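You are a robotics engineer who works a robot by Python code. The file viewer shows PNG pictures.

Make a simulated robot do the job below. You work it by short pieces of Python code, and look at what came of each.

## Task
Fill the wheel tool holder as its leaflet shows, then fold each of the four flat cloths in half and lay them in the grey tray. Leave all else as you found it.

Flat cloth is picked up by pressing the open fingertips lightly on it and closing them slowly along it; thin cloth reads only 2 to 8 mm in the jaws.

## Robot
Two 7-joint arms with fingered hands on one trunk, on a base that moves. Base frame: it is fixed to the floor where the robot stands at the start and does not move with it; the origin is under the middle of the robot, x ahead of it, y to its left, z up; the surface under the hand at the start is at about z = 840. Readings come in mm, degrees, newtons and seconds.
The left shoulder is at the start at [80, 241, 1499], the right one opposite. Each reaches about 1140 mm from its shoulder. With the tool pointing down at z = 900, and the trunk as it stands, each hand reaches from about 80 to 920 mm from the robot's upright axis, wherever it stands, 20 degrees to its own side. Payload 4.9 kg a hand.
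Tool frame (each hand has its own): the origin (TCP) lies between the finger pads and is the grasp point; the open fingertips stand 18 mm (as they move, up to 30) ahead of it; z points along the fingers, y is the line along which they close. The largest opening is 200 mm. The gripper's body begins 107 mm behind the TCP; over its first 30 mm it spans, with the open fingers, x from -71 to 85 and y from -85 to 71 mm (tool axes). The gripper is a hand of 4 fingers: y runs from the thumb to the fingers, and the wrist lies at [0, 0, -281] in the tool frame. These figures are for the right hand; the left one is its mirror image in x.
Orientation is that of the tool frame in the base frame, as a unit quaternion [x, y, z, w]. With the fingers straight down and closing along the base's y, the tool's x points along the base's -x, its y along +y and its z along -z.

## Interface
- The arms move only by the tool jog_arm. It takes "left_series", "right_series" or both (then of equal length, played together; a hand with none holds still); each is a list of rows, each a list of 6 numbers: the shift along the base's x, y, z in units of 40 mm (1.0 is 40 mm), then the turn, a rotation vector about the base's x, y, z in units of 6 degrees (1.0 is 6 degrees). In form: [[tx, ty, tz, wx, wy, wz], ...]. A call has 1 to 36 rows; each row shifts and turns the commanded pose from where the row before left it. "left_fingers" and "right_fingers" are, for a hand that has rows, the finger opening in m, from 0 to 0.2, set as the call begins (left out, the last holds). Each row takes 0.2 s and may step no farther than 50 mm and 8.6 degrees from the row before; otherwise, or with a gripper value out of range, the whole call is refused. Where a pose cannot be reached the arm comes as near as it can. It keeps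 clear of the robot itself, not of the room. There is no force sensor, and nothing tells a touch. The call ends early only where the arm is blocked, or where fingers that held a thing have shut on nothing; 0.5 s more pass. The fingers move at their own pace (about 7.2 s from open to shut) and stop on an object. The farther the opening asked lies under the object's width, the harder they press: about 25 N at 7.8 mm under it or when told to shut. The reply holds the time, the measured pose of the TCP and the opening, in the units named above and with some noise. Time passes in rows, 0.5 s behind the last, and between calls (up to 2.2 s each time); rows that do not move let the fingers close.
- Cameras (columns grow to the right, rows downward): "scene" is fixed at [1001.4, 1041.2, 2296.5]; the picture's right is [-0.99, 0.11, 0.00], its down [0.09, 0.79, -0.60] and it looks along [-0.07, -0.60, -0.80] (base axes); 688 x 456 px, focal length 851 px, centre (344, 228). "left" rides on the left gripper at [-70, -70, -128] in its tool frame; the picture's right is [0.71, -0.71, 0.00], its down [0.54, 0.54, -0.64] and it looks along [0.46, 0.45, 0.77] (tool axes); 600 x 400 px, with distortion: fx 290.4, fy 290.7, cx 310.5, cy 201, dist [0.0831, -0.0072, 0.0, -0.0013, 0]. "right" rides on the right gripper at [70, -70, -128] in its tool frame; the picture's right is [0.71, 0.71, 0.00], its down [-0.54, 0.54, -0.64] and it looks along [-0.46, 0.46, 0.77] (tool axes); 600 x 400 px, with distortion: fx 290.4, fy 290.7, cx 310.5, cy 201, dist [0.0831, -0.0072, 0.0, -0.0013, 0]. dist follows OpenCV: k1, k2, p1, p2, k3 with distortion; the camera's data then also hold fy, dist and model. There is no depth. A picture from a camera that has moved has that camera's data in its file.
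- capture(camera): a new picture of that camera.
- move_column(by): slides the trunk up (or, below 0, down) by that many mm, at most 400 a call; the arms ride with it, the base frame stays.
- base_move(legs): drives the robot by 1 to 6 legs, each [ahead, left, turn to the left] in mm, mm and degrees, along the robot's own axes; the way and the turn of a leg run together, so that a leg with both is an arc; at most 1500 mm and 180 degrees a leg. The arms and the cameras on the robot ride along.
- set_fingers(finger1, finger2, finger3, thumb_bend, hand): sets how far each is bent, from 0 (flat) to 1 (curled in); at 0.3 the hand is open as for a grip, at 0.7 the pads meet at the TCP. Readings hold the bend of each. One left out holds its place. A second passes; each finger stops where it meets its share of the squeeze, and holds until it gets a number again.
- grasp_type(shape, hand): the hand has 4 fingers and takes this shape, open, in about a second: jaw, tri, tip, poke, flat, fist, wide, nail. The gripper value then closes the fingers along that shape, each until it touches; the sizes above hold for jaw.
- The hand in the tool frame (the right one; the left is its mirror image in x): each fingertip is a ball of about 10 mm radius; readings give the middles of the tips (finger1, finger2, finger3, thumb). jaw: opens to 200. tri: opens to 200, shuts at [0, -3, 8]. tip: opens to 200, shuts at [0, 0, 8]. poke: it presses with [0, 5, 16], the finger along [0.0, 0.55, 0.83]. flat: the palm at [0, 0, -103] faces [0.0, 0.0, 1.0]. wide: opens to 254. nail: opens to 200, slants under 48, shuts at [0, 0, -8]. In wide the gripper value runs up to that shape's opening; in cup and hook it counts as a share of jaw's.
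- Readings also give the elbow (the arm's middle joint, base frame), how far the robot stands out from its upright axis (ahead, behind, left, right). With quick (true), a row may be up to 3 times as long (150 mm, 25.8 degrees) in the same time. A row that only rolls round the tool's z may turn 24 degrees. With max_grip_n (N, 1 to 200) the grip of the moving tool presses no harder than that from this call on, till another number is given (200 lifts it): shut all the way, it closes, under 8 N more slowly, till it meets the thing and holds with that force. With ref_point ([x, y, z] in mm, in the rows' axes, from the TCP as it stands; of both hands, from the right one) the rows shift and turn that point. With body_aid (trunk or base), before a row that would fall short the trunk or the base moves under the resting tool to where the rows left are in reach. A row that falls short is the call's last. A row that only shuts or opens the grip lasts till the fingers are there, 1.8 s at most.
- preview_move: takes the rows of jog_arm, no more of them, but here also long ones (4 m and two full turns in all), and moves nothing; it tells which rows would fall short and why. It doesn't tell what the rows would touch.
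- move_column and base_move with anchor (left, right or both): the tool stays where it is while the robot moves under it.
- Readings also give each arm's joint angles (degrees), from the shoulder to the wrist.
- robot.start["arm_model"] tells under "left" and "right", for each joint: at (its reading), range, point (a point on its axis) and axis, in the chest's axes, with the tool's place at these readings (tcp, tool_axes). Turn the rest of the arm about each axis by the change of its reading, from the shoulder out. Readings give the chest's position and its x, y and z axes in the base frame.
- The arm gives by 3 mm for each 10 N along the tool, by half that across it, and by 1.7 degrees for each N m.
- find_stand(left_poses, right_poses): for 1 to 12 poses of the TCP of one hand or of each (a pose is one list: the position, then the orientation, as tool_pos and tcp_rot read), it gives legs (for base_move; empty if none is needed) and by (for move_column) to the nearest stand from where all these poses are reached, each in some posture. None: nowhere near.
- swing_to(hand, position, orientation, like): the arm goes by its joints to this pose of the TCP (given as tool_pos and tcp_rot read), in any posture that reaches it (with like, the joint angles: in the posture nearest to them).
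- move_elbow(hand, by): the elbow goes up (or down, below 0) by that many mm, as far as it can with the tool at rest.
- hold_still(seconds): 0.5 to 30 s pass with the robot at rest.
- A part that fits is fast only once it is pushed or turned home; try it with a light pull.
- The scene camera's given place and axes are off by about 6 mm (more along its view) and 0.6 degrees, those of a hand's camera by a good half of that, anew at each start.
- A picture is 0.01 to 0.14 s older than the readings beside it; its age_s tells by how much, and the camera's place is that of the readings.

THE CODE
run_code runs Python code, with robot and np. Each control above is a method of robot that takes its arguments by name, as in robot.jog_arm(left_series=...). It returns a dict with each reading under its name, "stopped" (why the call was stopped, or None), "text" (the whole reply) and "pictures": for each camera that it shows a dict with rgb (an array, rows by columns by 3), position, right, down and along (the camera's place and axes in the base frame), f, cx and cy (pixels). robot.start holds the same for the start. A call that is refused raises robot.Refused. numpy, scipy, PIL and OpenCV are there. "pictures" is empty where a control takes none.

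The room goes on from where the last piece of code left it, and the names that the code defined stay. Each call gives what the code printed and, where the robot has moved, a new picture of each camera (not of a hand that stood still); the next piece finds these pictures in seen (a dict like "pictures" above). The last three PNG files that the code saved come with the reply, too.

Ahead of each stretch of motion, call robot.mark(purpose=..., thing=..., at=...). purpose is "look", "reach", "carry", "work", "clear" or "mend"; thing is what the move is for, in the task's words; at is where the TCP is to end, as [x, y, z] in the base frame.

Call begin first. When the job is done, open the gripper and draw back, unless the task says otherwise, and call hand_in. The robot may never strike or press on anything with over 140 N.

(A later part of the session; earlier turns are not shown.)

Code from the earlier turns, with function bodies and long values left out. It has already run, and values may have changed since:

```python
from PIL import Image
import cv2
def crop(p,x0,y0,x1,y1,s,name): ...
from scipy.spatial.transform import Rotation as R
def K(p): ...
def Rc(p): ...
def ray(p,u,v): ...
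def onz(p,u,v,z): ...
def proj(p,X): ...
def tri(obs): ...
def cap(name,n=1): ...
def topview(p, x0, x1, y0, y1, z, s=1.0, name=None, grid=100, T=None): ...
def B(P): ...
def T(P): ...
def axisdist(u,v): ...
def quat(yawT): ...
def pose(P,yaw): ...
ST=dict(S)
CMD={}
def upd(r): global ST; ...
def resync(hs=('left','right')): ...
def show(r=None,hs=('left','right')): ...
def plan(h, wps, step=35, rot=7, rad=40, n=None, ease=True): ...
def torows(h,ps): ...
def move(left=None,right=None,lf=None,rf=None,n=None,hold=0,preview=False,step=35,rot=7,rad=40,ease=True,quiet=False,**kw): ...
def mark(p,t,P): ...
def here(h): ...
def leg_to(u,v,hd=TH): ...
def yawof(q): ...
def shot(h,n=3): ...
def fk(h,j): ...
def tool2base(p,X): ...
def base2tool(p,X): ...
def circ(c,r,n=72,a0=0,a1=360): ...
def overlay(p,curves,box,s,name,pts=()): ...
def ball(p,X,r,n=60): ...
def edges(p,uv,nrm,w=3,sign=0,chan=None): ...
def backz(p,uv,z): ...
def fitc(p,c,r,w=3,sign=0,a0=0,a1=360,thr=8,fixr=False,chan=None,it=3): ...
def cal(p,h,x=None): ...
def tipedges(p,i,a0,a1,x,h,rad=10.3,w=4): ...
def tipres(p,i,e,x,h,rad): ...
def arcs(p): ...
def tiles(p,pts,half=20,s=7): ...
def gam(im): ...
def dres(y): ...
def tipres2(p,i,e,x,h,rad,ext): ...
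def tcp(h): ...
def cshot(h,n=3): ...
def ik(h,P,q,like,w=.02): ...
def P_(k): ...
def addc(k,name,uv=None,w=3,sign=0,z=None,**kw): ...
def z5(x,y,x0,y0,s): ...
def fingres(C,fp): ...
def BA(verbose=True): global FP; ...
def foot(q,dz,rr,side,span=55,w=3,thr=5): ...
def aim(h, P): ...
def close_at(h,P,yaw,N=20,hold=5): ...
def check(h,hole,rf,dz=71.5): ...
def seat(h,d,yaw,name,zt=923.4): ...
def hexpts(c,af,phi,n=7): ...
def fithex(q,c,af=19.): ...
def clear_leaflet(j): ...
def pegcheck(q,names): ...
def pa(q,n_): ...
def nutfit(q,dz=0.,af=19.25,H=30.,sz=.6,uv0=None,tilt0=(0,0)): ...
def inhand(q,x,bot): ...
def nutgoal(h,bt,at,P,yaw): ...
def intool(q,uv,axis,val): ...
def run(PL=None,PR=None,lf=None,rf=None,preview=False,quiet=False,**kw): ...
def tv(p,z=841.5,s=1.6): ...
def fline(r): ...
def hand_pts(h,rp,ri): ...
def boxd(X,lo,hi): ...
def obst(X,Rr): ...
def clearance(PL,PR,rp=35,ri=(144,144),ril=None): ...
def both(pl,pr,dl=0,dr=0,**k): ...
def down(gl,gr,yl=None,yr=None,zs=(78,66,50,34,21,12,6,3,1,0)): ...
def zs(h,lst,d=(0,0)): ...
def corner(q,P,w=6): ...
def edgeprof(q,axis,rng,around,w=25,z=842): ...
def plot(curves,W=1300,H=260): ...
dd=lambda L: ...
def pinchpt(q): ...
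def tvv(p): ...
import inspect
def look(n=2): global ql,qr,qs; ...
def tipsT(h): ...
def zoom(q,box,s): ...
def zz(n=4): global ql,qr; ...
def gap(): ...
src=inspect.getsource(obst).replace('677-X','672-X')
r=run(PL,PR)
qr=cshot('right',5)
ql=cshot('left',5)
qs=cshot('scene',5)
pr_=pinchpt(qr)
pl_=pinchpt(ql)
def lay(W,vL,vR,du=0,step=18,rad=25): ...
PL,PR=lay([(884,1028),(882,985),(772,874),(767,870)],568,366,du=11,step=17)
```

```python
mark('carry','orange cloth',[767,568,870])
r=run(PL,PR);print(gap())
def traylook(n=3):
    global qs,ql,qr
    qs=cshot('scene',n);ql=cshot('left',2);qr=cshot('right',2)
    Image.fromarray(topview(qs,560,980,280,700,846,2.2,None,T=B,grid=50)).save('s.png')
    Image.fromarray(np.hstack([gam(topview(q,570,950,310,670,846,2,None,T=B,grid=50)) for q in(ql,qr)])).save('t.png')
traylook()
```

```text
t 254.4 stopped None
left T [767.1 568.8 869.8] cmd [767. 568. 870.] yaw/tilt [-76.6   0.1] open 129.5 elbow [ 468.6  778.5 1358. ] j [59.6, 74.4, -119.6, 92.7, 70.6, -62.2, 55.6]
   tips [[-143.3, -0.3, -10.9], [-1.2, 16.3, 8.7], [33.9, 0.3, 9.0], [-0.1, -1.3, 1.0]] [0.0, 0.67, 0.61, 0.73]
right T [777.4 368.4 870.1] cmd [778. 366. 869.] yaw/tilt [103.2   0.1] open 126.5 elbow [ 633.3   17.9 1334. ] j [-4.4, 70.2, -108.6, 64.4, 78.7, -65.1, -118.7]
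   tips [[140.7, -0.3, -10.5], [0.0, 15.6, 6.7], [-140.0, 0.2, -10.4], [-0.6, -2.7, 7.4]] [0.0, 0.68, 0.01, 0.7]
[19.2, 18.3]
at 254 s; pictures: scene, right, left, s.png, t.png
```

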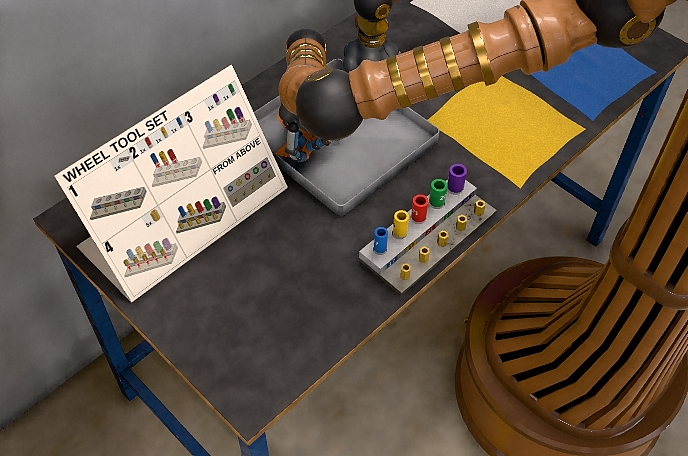

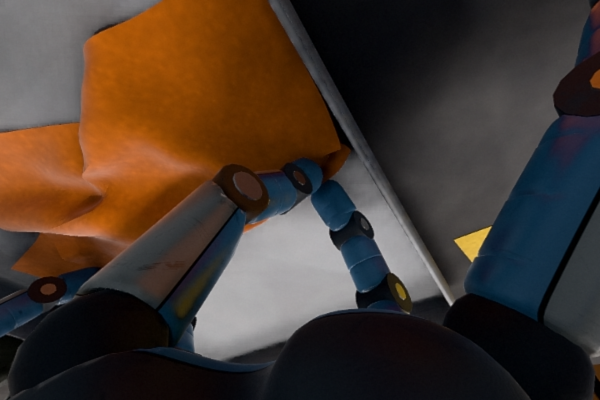

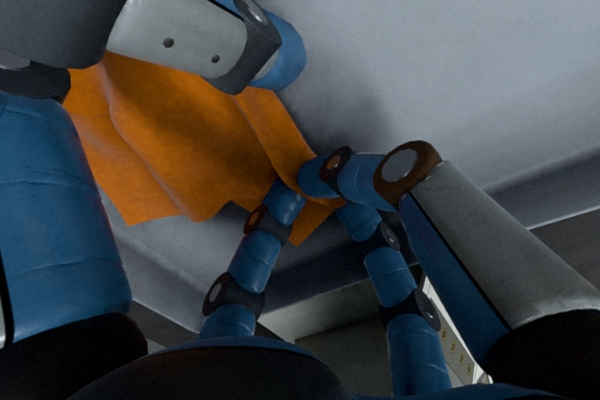

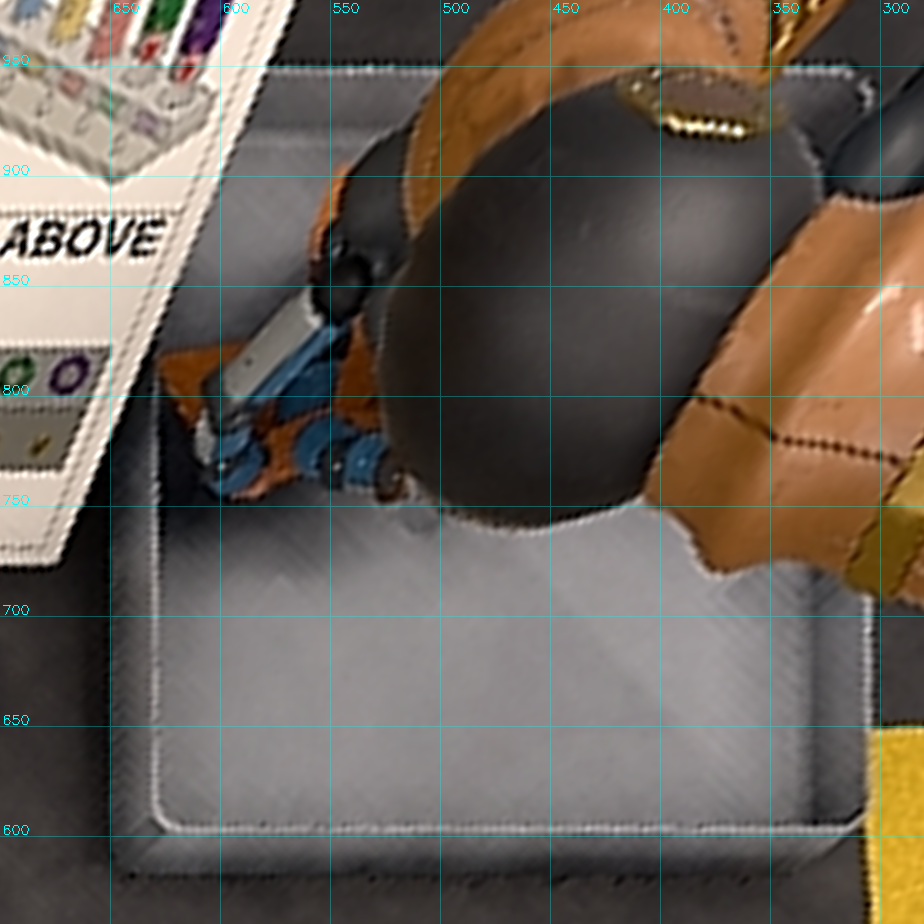

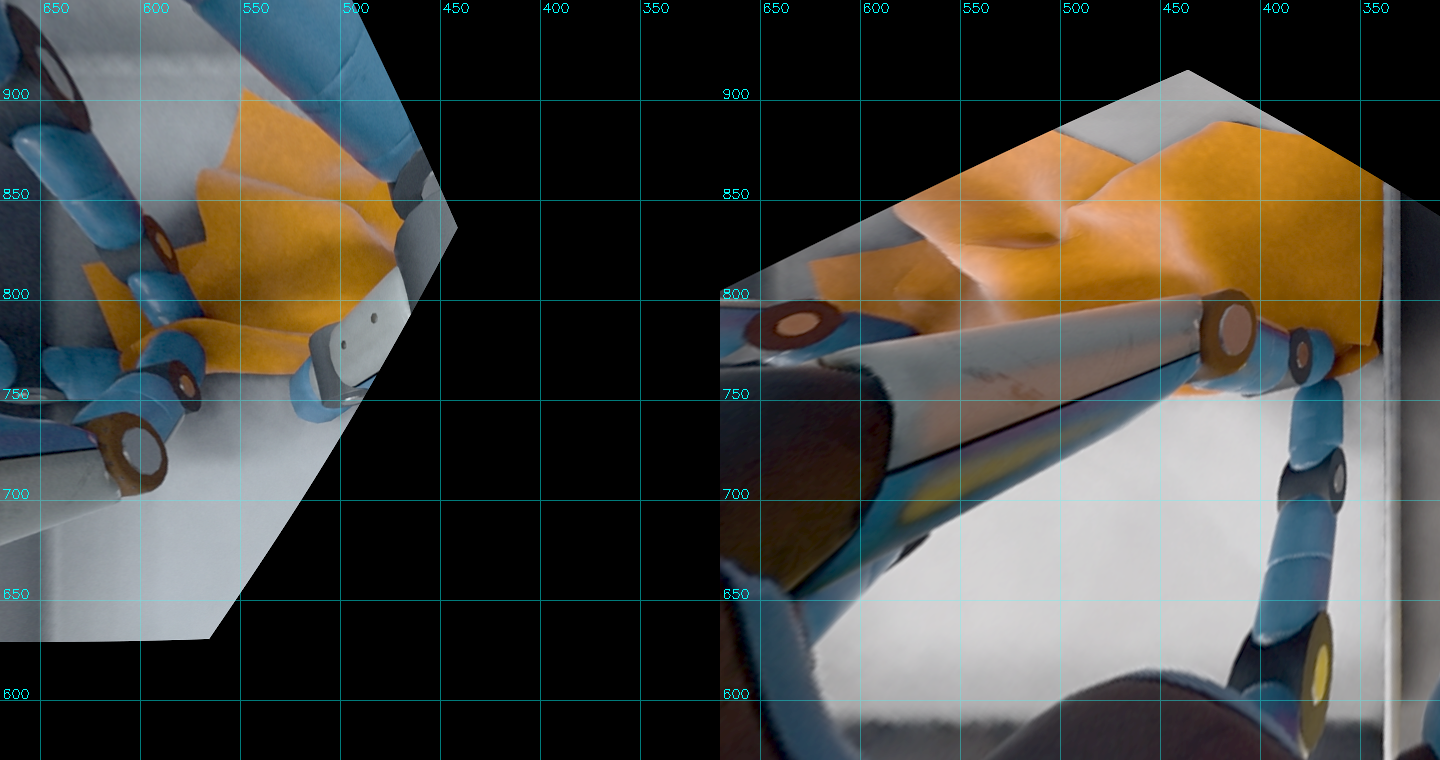

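```python
ql=cshot('left',8);qr=cshot('right',8);qs=cshot('scene',8)
Image.fromarray(zoom(ql,(50,20,400,270),4)).save('a.png')
Image.fromarray(zoom(qr,(0,0,380,300),3.6)).save('b.png')
crop(qs,250,95,350,185,11,'c.png')
```

```text
at 254 s; pictures: a.png, b.png, c.png
```

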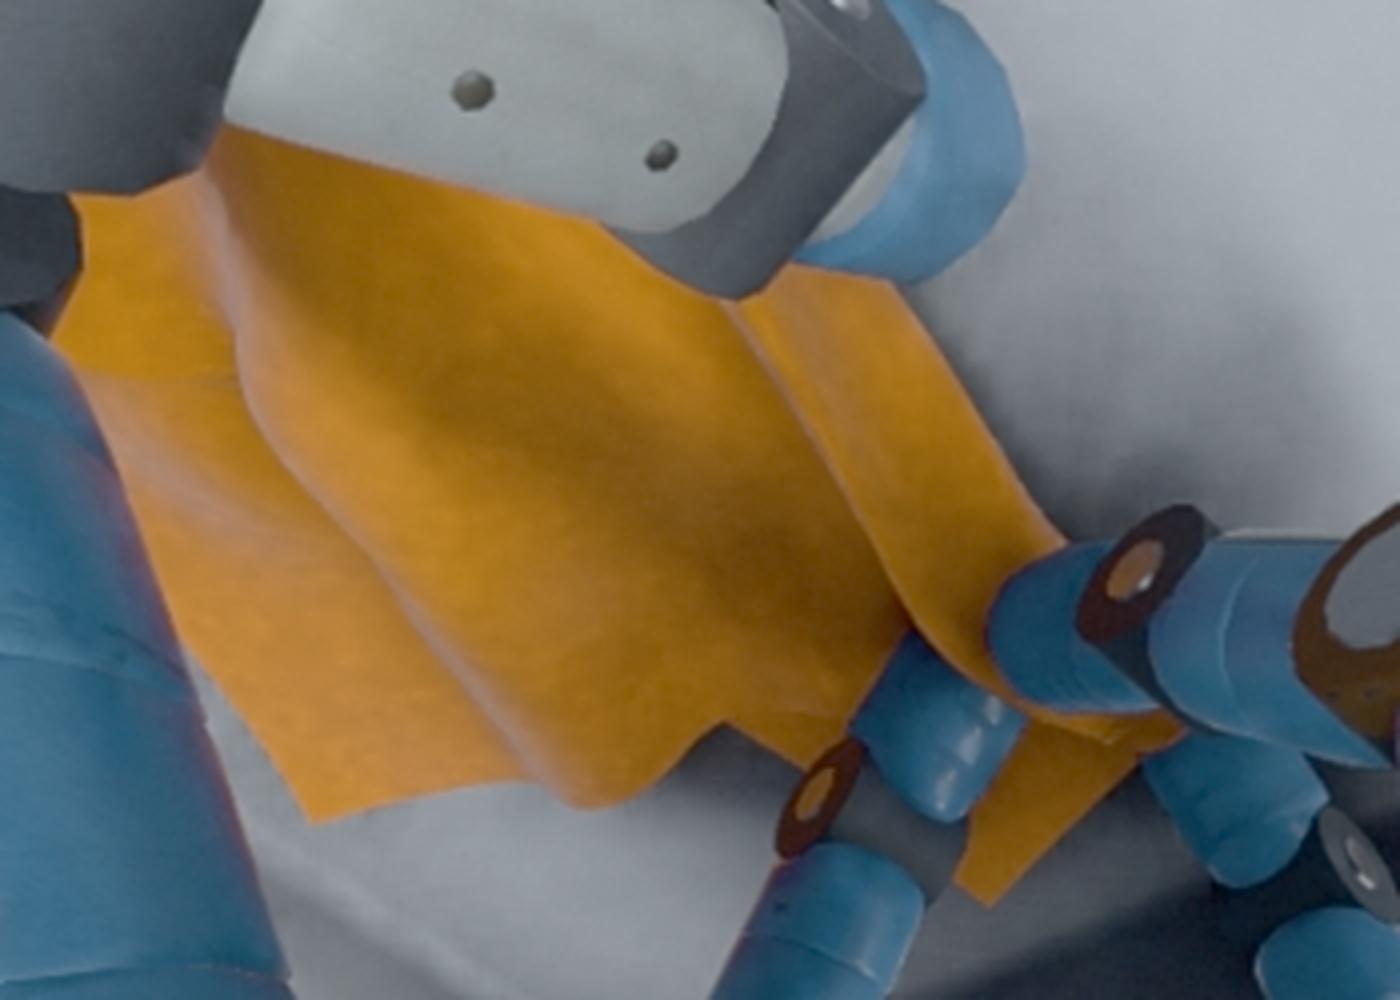

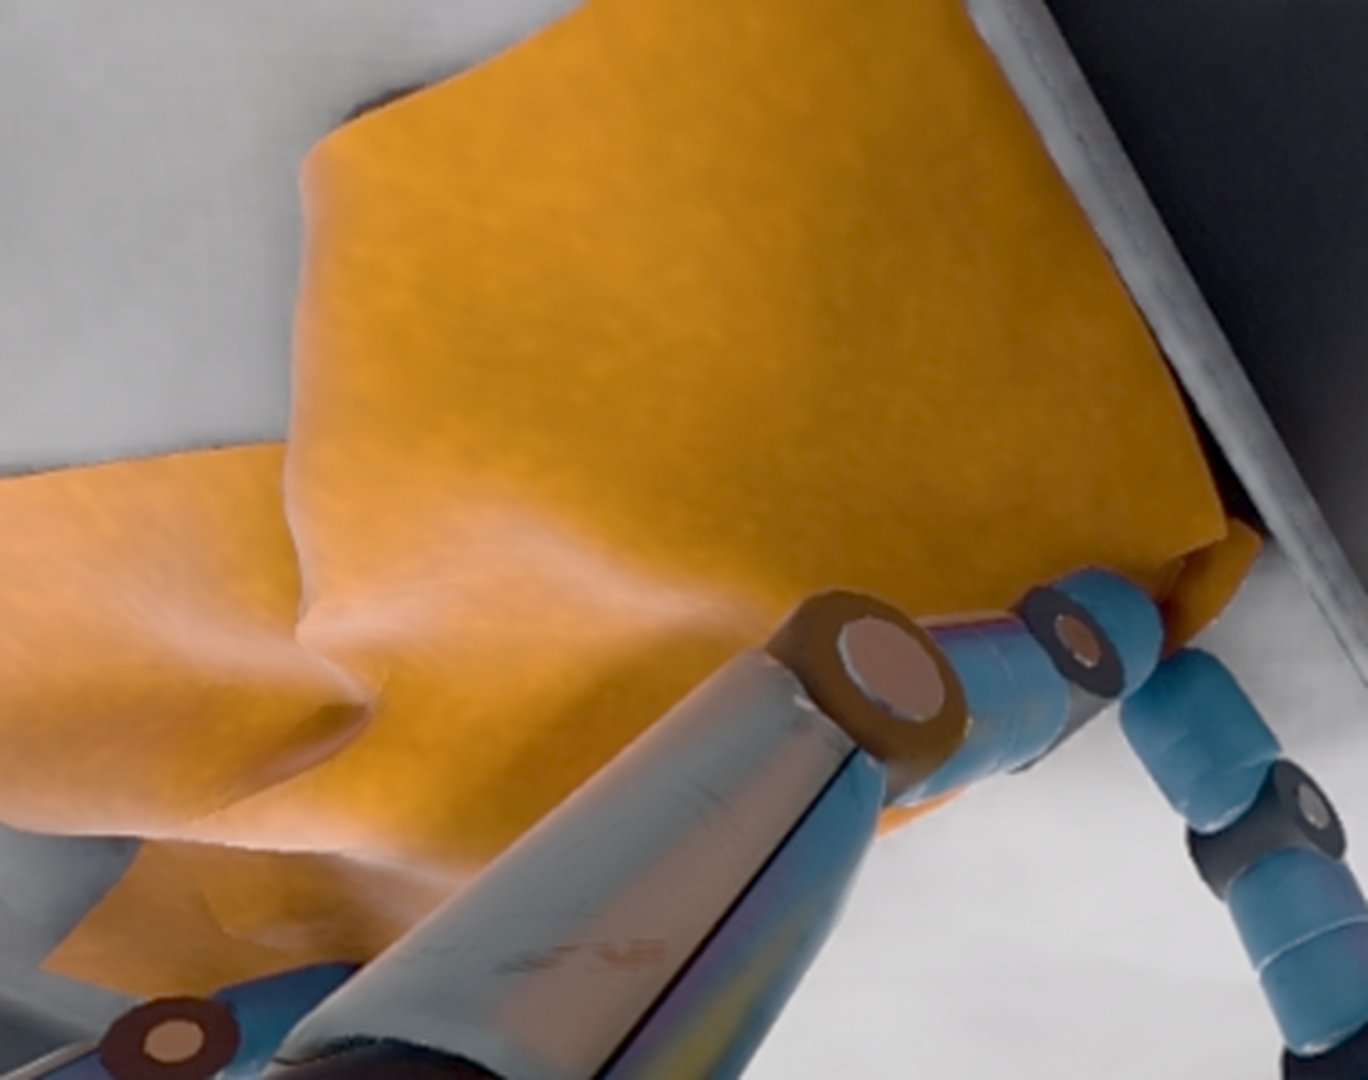

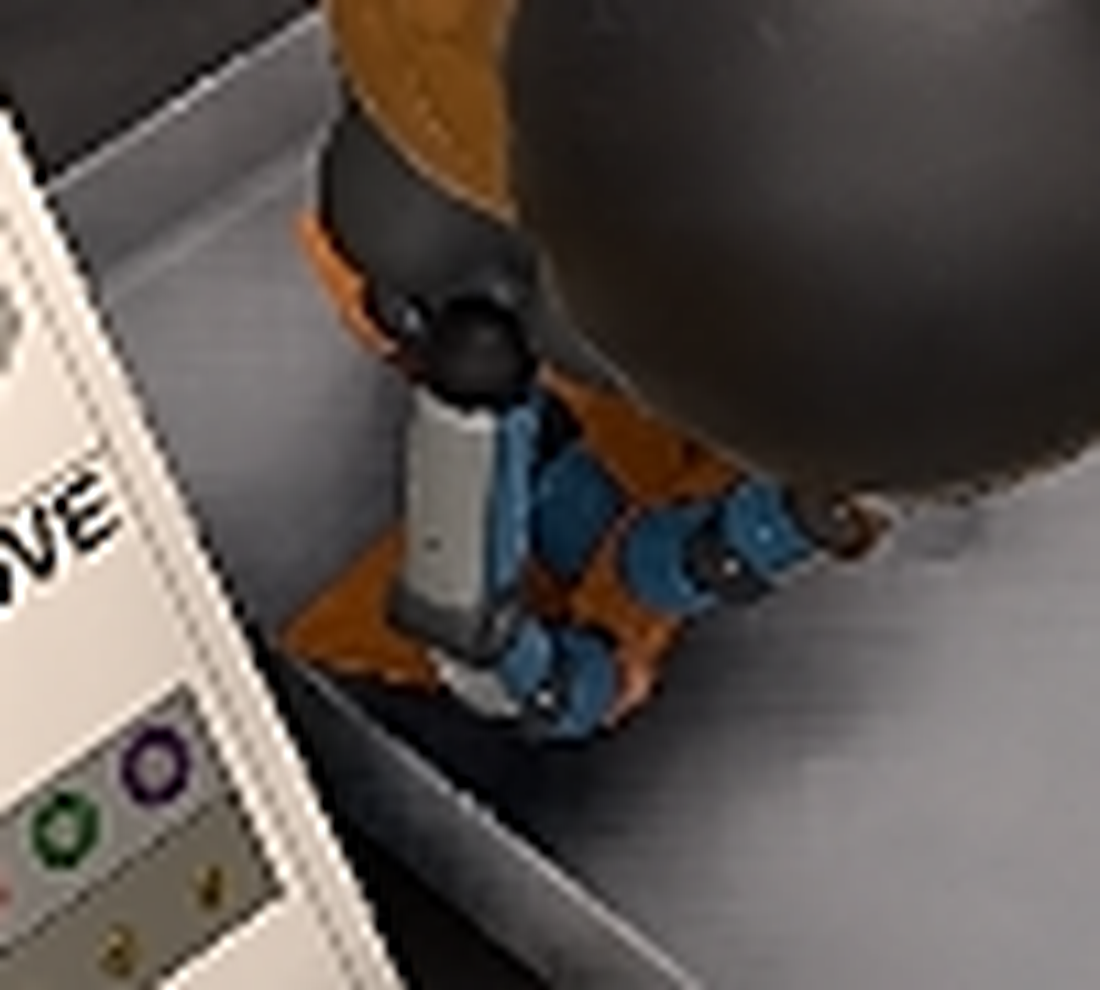

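```python
PL,PR=both([([740,570,876],None),([680,571,876],None),([658,571,871],None)],[([751,367,875],None),([691,367,875],None),([668,367,869],None)],step=14)
clearance(PL,PR,rp=10,ri=(142,142),ril=(35,145));clearance(PL[-1:],PR[-1:],rp=25,ri=(142,142),ril=(35,145))
run(PL,PR,preview=True)
mark('mend','orange cloth',[658,571,871])
r=run(PL,PR);print(gap());traylook()
```

```text
{'l_tray': (8, 9), 'l_leaflet': (27, 0), 'r_tray': (12, 0), 'hands': (12, 0)}
{'l_tray': (8, 0), 'r_tray': (10, 0), 'hands': (13, 0)}
every row is in reach
left fingertips at the last pose, as now bent (base frame): [[766.0, -280.0, 882.0], [867.0, -178.0, 862.0], [876.0, -141.0, 862.0], [854.0, -166.0, 869.0]]
right fingertips at the last pose, as now bent (base frame): [[612.0, -409.0, 879.0], [688.0, -290.0, 862.0], [788.0, -191.0, 879.0], [702.0, -302.0, 862.0]]
t 256.7 stopped None
left T [658.  571.3 870.7] cmd [658. 571. 871.] yaw/tilt [-76.6   0.3] open 129.7 elbow [ 400.1  820.7 1366. ] j [70.0, 76.1, -126.6, 108.9, 61.7, -61.8, 64.3]
   tips [[-143.3, -0.3, -10.9], [-1.2, 16.3, 8.7], [33.9, 0.3, 9.0], [-0.1, -1.3, 1.0]] [0.0, 0.67, 0.61, 0.73]
right T [668.3 369.2 870. ] cmd [668. 367. 869.] yaw/tilt [103.1   0.1] open 126.5 elbow [ 636.4   -7.4 1333. ] j [-1.0, 70.6, -113.0, 83.1, 71.5, -65.8, -101.1]
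   tips [[140.7, -0.3, -10.5], [0.0, 15.6, 6.7], [-140.0, 0.2, -10.4], [-0.6, -2.7, 7.4]] [0.0, 0.68, 0.01, 0.7]
[19.2, 18.3]
at 257 s; pictures: scene, right, left, s.png, t.png
```

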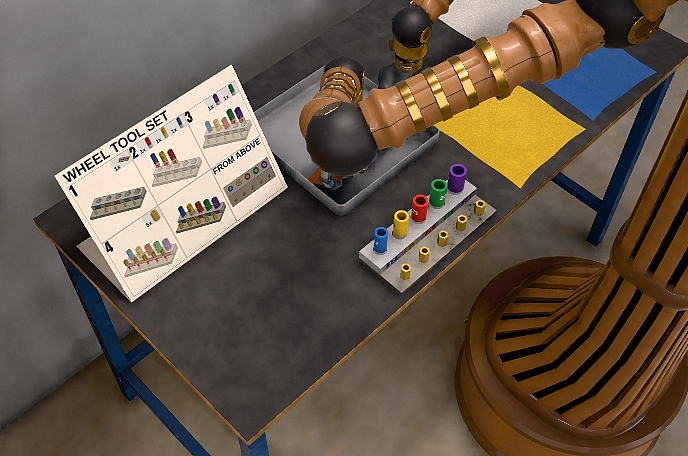

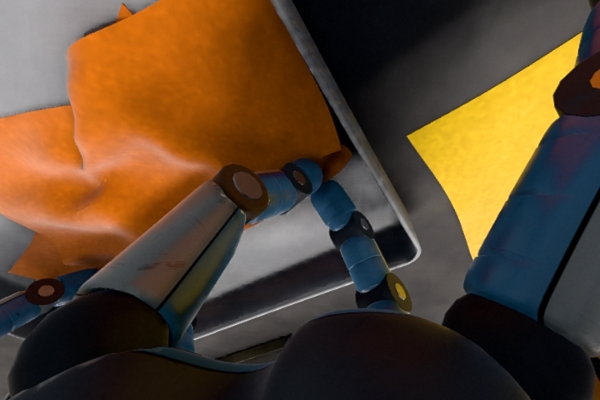

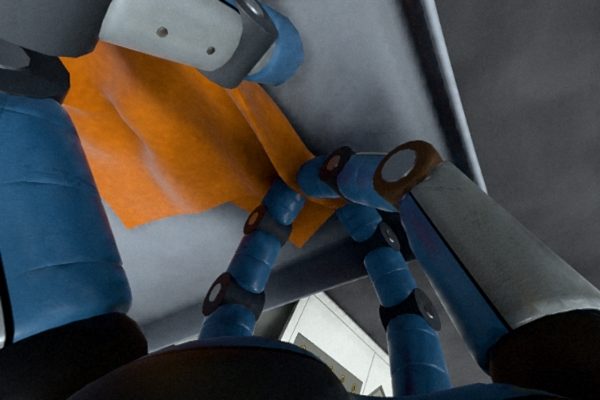

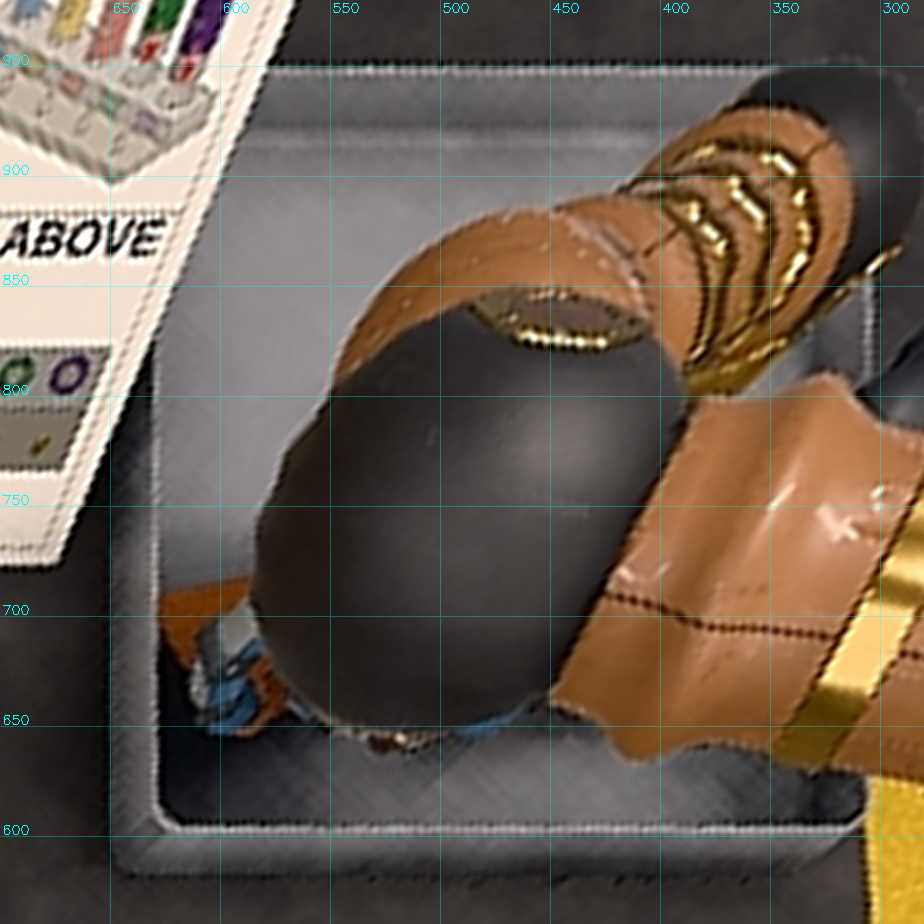

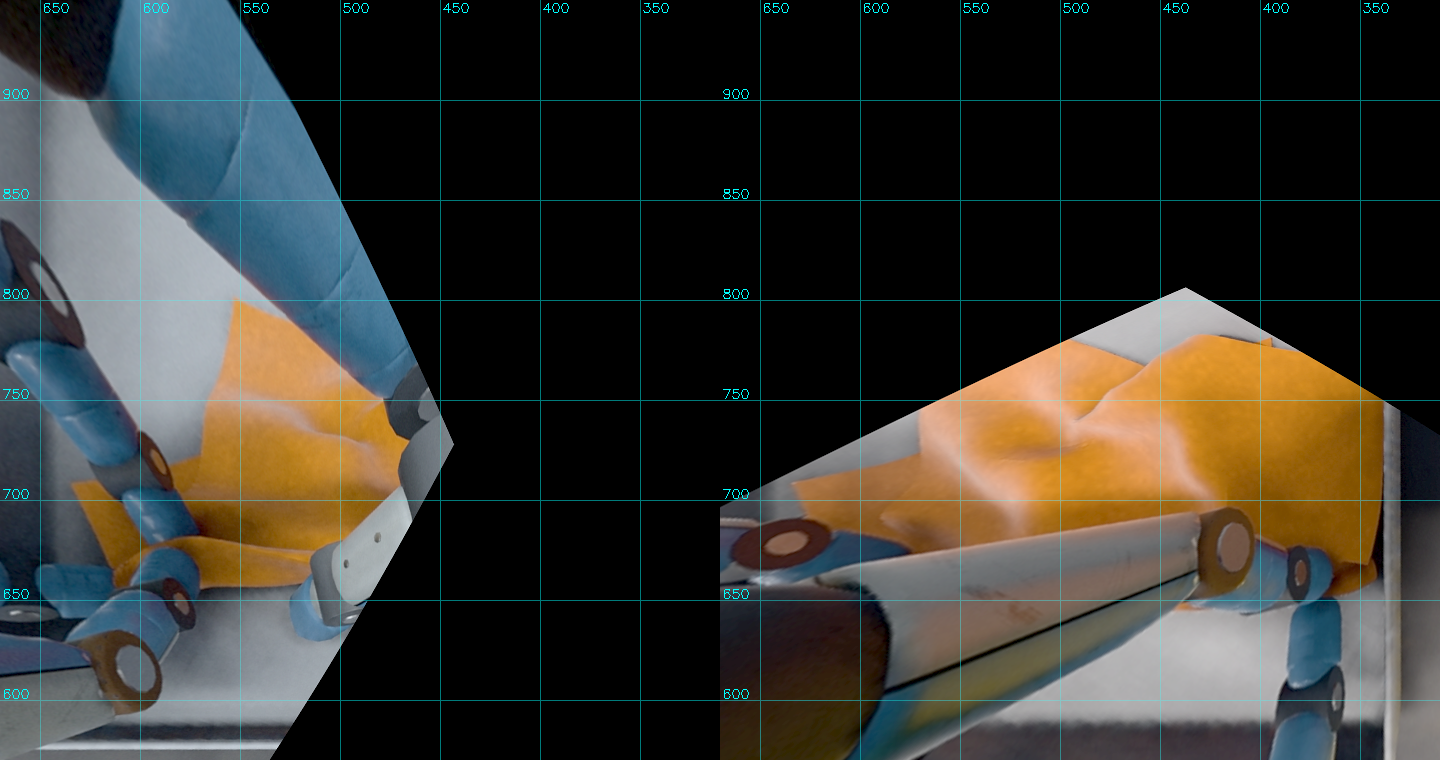

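```python
PL,PR=both([([648,575,884],None),([630,584,886],None)],[([660,371,882],None),([644,381,884],None)],step=12)
clearance(PL,PR,rp=10,ri=(142,142),ril=(35,145));clearance(PL[-1:],PR[-1:],rp=31,ri=(142,142),ril=(35,145))
mark('mend','orange cloth',[630,584,886])
r=run(PL,PR,quiet=True)
r=upd(robot.set_fingers(finger2=.615,thumb_bend=.615,hand='left'))
PL,PR=both([([632,583,915],None),([660,578,935],None)],[([646,381,913],None),([668,376,933],None)],step=14)
PL=[CMD['left']]*3+PL;PR=[CMD['right']]*3+PR
r=run(PL,PR,rf=42);print(gap());traylook()
```

```text
{'l_tray': (5, 5), 'r_tray': (14, 0), 'hands': (9, 5)}
{'l_tray': (-5, 0), 'r_tray': (3, 0), 'hands': (9, 0)}
t 263.8 stopped None
left T [659.7 578.5 934.8] cmd [660. 578. 935.] yaw/tilt [-76.6   0.1] open 134.1 elbow [ 392.6  835.4 1408. ] j [71.8, 81.3, -122.7, 114.6, 66.4, -64.9, 64.3]
   tips [[-144.4, 0.3, -12.1], [-0.2, 32.4, 8.4], [33.9, 0.3, 9.0], [-0.3, -32.2, 8.4]] [0.0, 0.61, 0.61, 0.61]
right T [667.5 376.3 932.8] cmd [668. 376. 933.] yaw/tilt [103.2   0.1] open 41.9 elbow [ 648.5  -13.  1366. ] j [-0.1, 74.7, -110.0, 88.3, 74.2, -70.2, -99.4]
   tips [[146.2, 0.6, -12.8], [0.4, 30.7, 8.3], [-146.4, -0.1, -13.0], [0.1, -31.5, 7.5]] [0.0, 0.62, 0.0, 0.62]
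[64.6, 62.2]
at 264 s; pictures: scene, right, left, s.png, t.png
```

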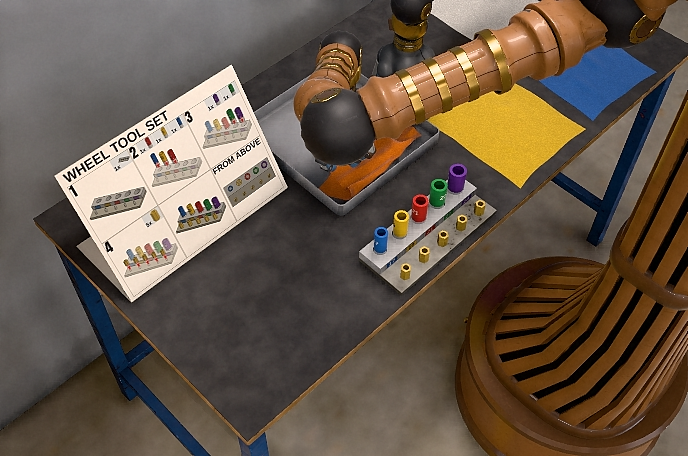

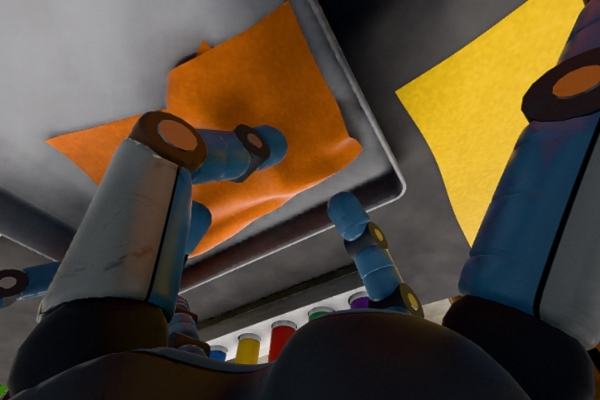

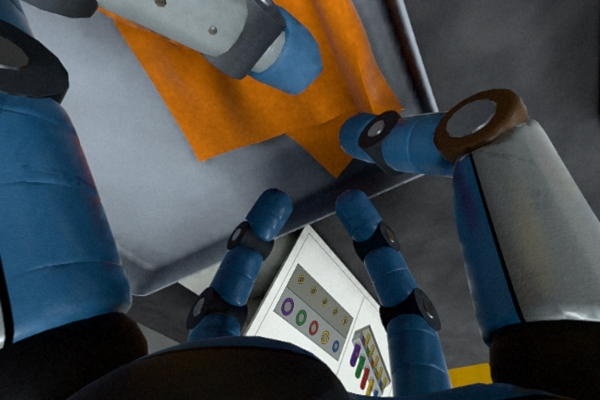

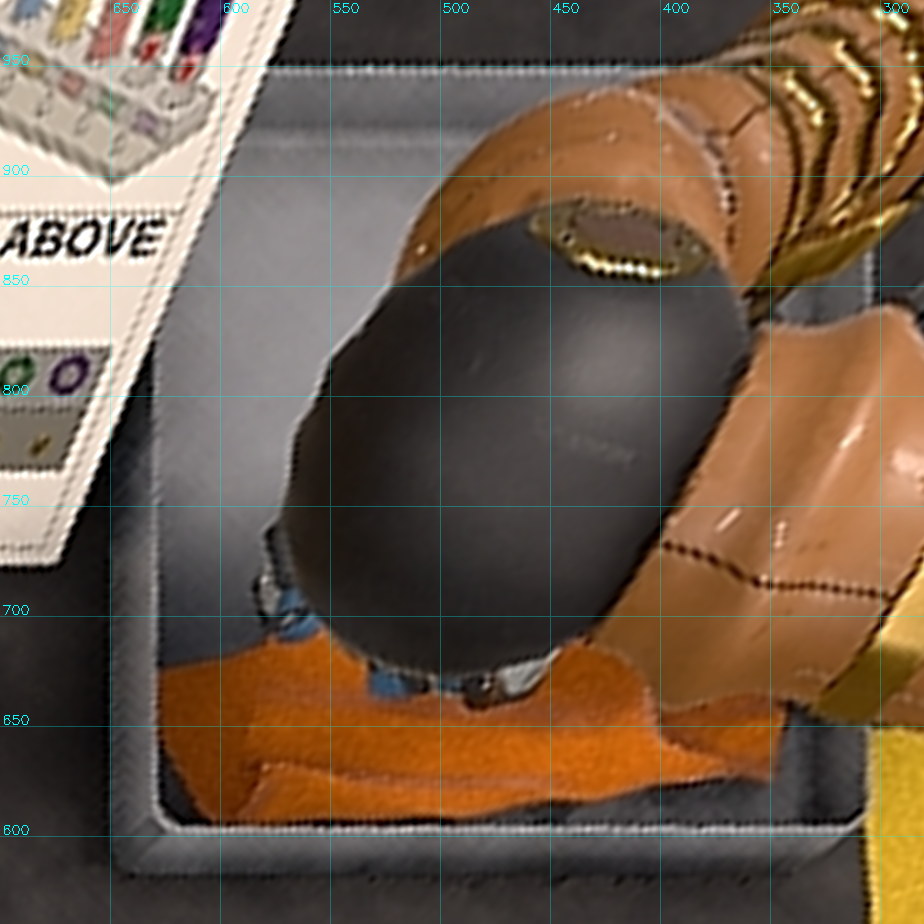

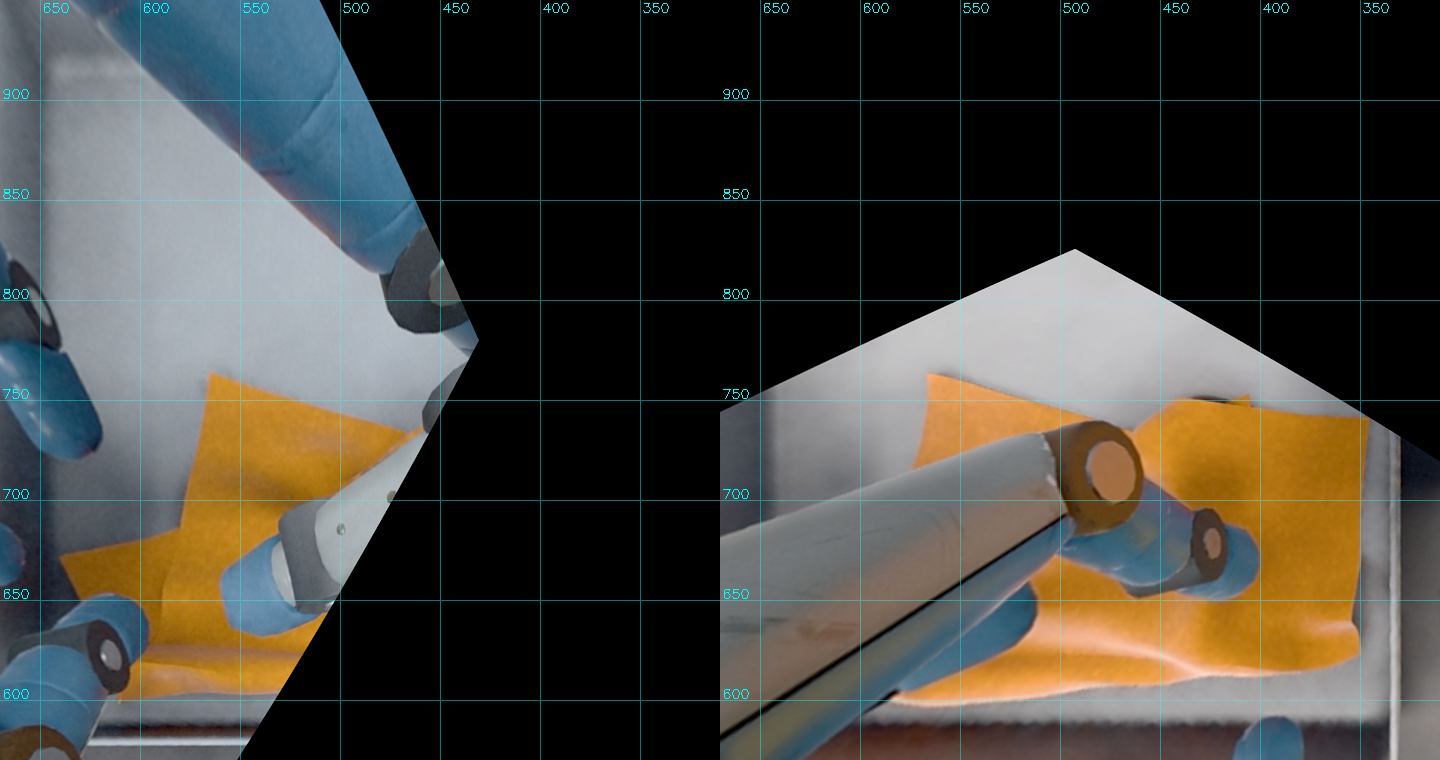

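```python
ql=cshot('left',4);qr=cshot('right',4)
print(T(onz(ql,200,161,844.5)),T(onz(qr,46,141,844.5)),T(onz(qr,288,1,844.5)),T(onz(qr,350,138,846)),T(onz(ql,285,134,845)))
def rotT(axis,deg): # rotation about a table axis, as a base rotation
    a=B(np.array(axis,float))-B(np.zeros(3));return R.from_rotvec(a/np.linalg.norm(a)*np.radians(deg))
qL=rotT([1,0,0],4.5)*quat(-93)
gl=aim('left',[725,559.5,862]);gr=aim('right',[706,367,862]);print(gl,gr)
PL,PR=both([(gl+[0,0,45],qL),(gl+[0,0,8],None)],[(gr+[0,0,45],103),(gr+[0,0,8],None)],step=16,rad=25)
clearance(PL,PR,rp=32,ri=(146,146),ril=(34,145));clearance([(B(gl),qL)],[(B(gr),quat(103))],rp=32,ri=(146,146),ril=(34,145))
run(PL,PR,preview=True)
print(T(qL.apply(np.array(ST['left_fingertips']))+B(gl)))
```

```text
[764.4 565.6 844.5] [762.9 567.4 844.5] [740.7 345.9 844.5] [637.9 354.5 846. ] [687.  581.7 845. ]
[726.6 559.3 861.9] [706.4 366.6 862.4]
{'l_tray': (20, 8), 'l_leaflet': (45, 8), 'r_tray': (9, 8), 'hands': (10, 3)}
{'l_tray': (18, 0), 'l_leaflet': (43, 0), 'r_tray': (8, 0), 'hands': (14, 0)}
every row is in reach
left fingertips at the last pose, as now bent (base frame): [[770.0, -311.0, 871.0], [907.0, -254.0, 862.0], [916.0, -209.0, 863.0], [870.0, -202.0, 862.0]]
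right fingertips at the last pose, as now bent (base frame): [[632.0, -444.0, 884.0], [700.0, -312.0, 862.0], [815.0, -217.0, 883.0], [748.0, -350.0, 862.0]]
[[719.4 414.6 862.6]
 [759.  558.1 853.4]
 [728.7 593.8 855.6]
 [694.5 561.4 853.6]]
at 264 s; pictures: scene
```

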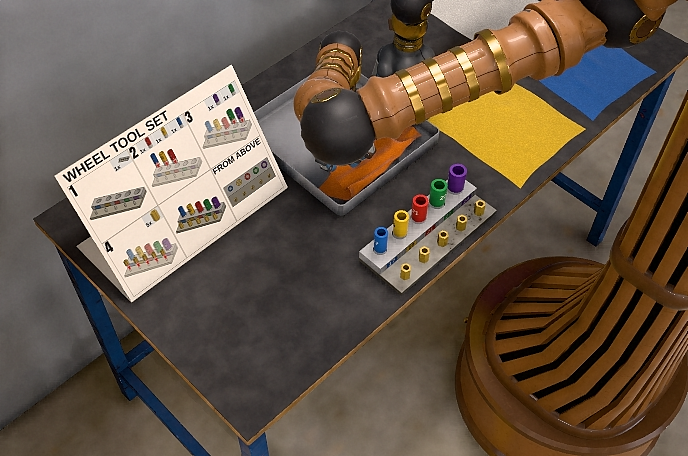

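```python
qL=rotT([1,0,0],5.5)*quat(-93)
mark('reach','orange cloth',[725,559,862])
PL,PR=both([(gl+[0,0,45],qL),(gl+[0,0,4],None)],[(gr+[0,0,45],103),(gr+[0,0,4],None)],step=15,rad=25)
r=run(PL,PR)
print(tipsT('left'),tipsT('right'))
def cornerlook(u0,u1,v0,v1,z=844.5,n=3,s=2.6):
    global ql,qr
    ql=cshot('left',n);qr=cshot('right',n);ims=[]
    for q in(ql,qr):
        im=gam(topview(q,u0,u1,v0,v1,z,s,None,T=B,grid=50)).copy()
        for qq in(ql,qr):
            for k in(1,3):
                P=T(tool2base(qq,np.array(qq['tips'][k])));cv2.circle(im,(int((v1-P[1])*s),int((u1-P[0])*s)),3,(255,0,255),-1)
        ims.append(im)
    Image.fromarray(np.hstack(ims)).save('t.png')
cornerlook(600,820,325,605)
```

```text
t 266.1 stopped None
left T [726.7 559.9 865.7] cmd [726.6 559.3 865.9] yaw/tilt [-93.    5.6] open 134.8 elbow [ 478.1  777.5 1376. ] j [58.2, 77.2, -125.5, 99.8, 64.2, -63.0, 51.0]
   tips [[-144.5, 0.1, -11.9], [-0.2, 32.4, 8.4], [33.9, 0.3, 9.0], [-0.3, -32.2, 8.4]] [0.0, 0.61, 0.61, 0.61]
right T [705.6 366.8 866.1] cmd [706.4 366.6 866.4] yaw/tilt [103.2   0.3] open 41.9 elbow [ 635.1   -2.5 1332. ] j [-1.7, 70.1, -111.7, 77.0, 73.7, -65.4, -107.3]
   tips [[146.2, 0.6, -12.8], [0.4, 30.7, 8.3], [-146.4, -0.1, -13.0], [0.1, -31.5, 7.5]] [0.0, 0.62, 0.0, 0.62]
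[[719.1 415.1 863.4]
 [759.  558.8 857.2]
 [728.8 594.5 860.1]
 [694.5 562.1 857.5]] [[738.4 224.4 879.3]
 [675.8 359.4 857.9]
 [672.4 509.4 878.7]
 [736.3 373.9 858.5]]
at 266 s; pictures: scene, right, left, t.png
```

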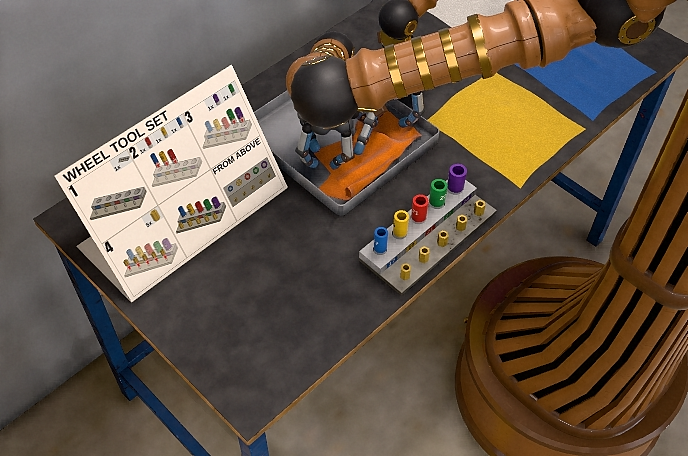

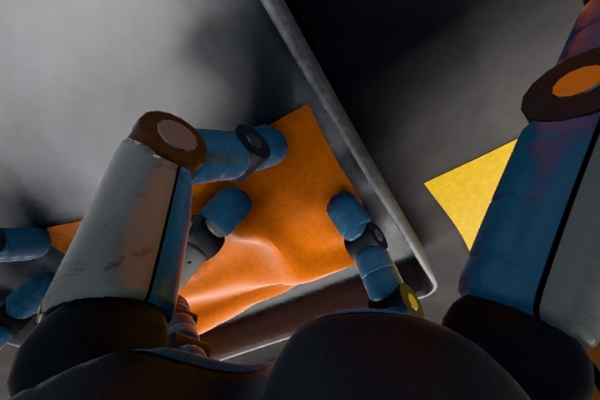

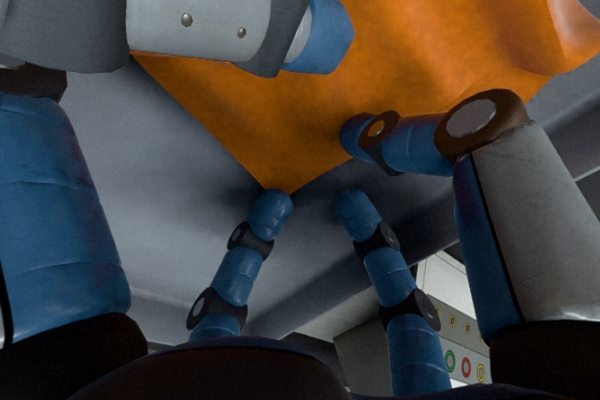

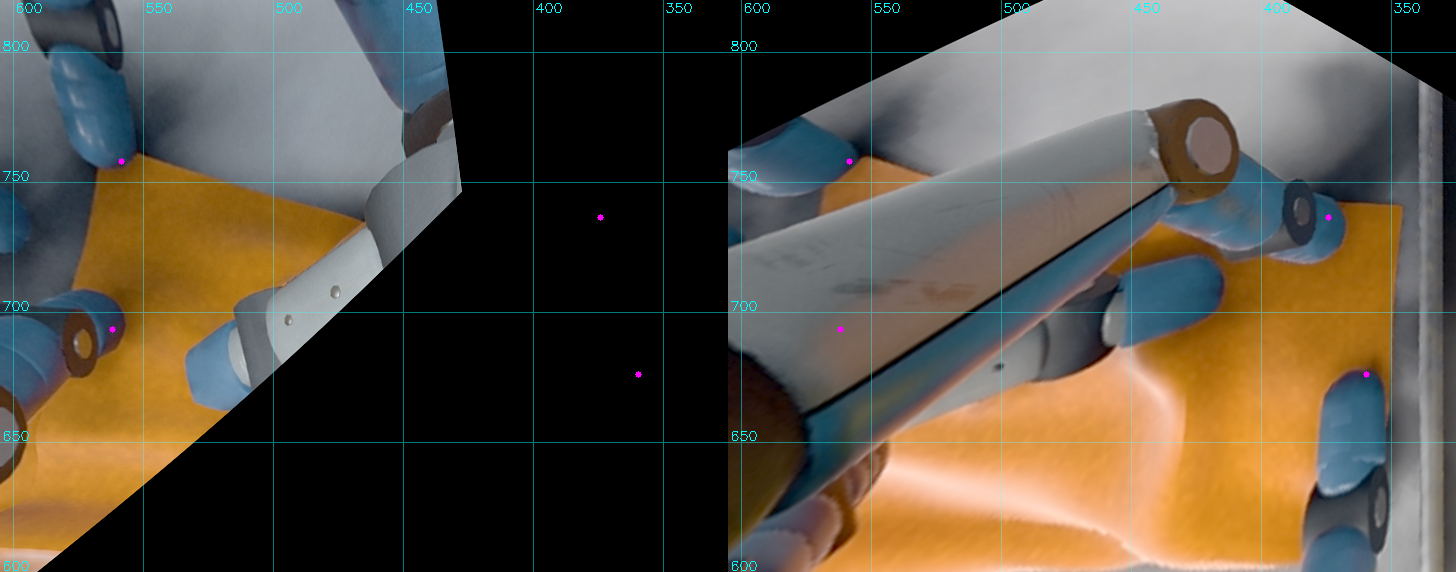

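```python
r=run(zs('left',[-2.5,-3.8,-4.3]),zs('right',[-2.5,-4,-4.8]))
print(tipsT('left'),tipsT('right'))
```

```text
t 266.9 stopped None
left T [726.5 559.8 864. ] cmd [726.6 559.3 861.6] yaw/tilt [-93.    5.6] open 134.8 elbow [ 478.8  776.9 1375. ] j [58.1, 77.0, -125.5, 99.5, 64.1, -63.0, 50.9]
   tips [[-144.5, 0.1, -11.9], [-0.2, 32.4, 8.4], [33.9, 0.3, 9.0], [-0.3, -32.2, 8.4]] [0.0, 0.61, 0.61, 0.61]
right T [705.5 366.8 863.3] cmd [706.4 366.6 861.6] yaw/tilt [103.2   0.1] open 42.1 elbow [ 633.5   -1.3 1330. ] j [-1.8, 69.8, -111.7, 76.5, 73.5, -65.3, -107.5]
   tips [[146.2, 0.6, -12.8], [0.4, 30.7, 8.3], [-146.4, -0.1, -13.0], [-0.2, -30.0, 6.9]] [0.0, 0.62, 0.0, 0.61]
[[718.9 415.  861.8]
 [758.9 558.7 855.5]
 [728.7 594.3 858.3]
 [694.4 562.  855.7]] [[738.3 224.4 876.4]
 [675.7 359.4 855. ]
 [672.2 509.4 876. ]
 [734.7 373.8 856.4]]
at 267 s; pictures: scene
```

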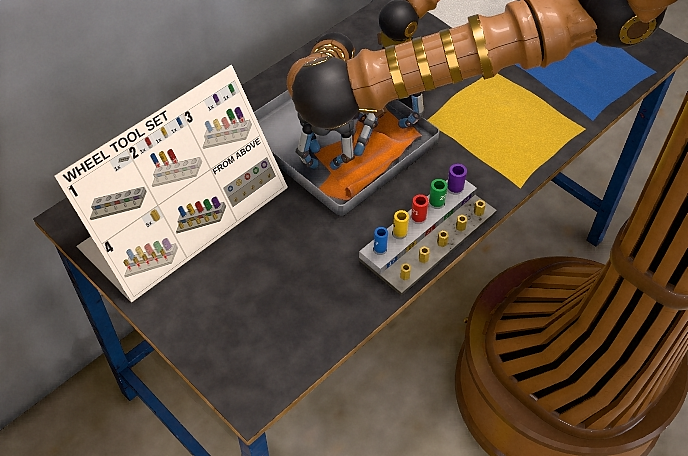

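```python
mark('work','orange cloth',[725,559,863])
r=run(zs('left',[1.1]*9),zs('right',[.5]*9),rf=0,max_grip_n=20)
print(gap(),tipsT('right')[[1,3]])
for b in(.64,.67):
    r=upd(robot.set_fingers(finger2=b,thumb_bend=b,hand='left'));print(b,gap(),T(ST['left_tool_pos']),tipsT('left')[[1,3]].tolist())
show(r,['right']);zz()
```

```text
t 269.1 stopped None
left T [726.5 559.7 863.8] cmd [726.6 559.3 862.7] yaw/tilt [-93.    5.6] open 141.9 elbow [ 478.   777.5 1374. ] j [58.1, 77.0, -125.5, 99.5, 64.1, -63.0, 50.9]
   tips [[-150.1, -0.6, -18.5], [-0.9, 34.6, 8.2], [33.9, 0.3, 9.0], [0.8, -30.7, 8.7]] [0.0, 0.61, 0.61, 0.61]
right T [706.2 366.9 864. ] cmd [706.4 366.6 862.1] yaw/tilt [103.2   0. ] open 0.0 elbow [ 634.3   -1.9 1330. ] j [-1.7, 69.8, -111.7, 76.6, 73.5, -65.3, -107.4]
   tips [[145.1, -0.2, -12.3], [-0.5, 9.5, 7.0], [-144.3, 0.2, -11.8], [-0.1, -4.6, 8.6]] [0.0, 0.7, 0.0, 0.7]
[65.3, 14.2] [[696.8 365.2 857. ]
 [710.6 368.  855.4]]
0.64 [45.1, 13.7] [727.3 559.6 863.9] [[748.2, 559.3, 856.1], [703.2, 561.7, 855.7]]
0.67 [35.2, 13.7] [726.3 559.6 863.9] [[744.3, 559.6, 856.2], [709.1, 561.8, 856.1]]
t 271.7 stopped None
right T [705.9 366.9 864.1] cmd [706.4 366.6 862.1] yaw/tilt [103.2   0. ] open 0.0 elbow [ 634.3   -1.9 1330. ] j [-1.7, 69.8, -111.7, 76.6, 73.5, -65.3, -107.4]
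   tips [[118.3, -0.5, 5.4], [-1.7, 9.0, 7.7], [-126.8, 0.4, 1.5], [-0.1, -4.6, 8.6]] [0.24, 0.7, 0.18, 0.7]
at 272 s; pictures: scene, right, left, z.png
```

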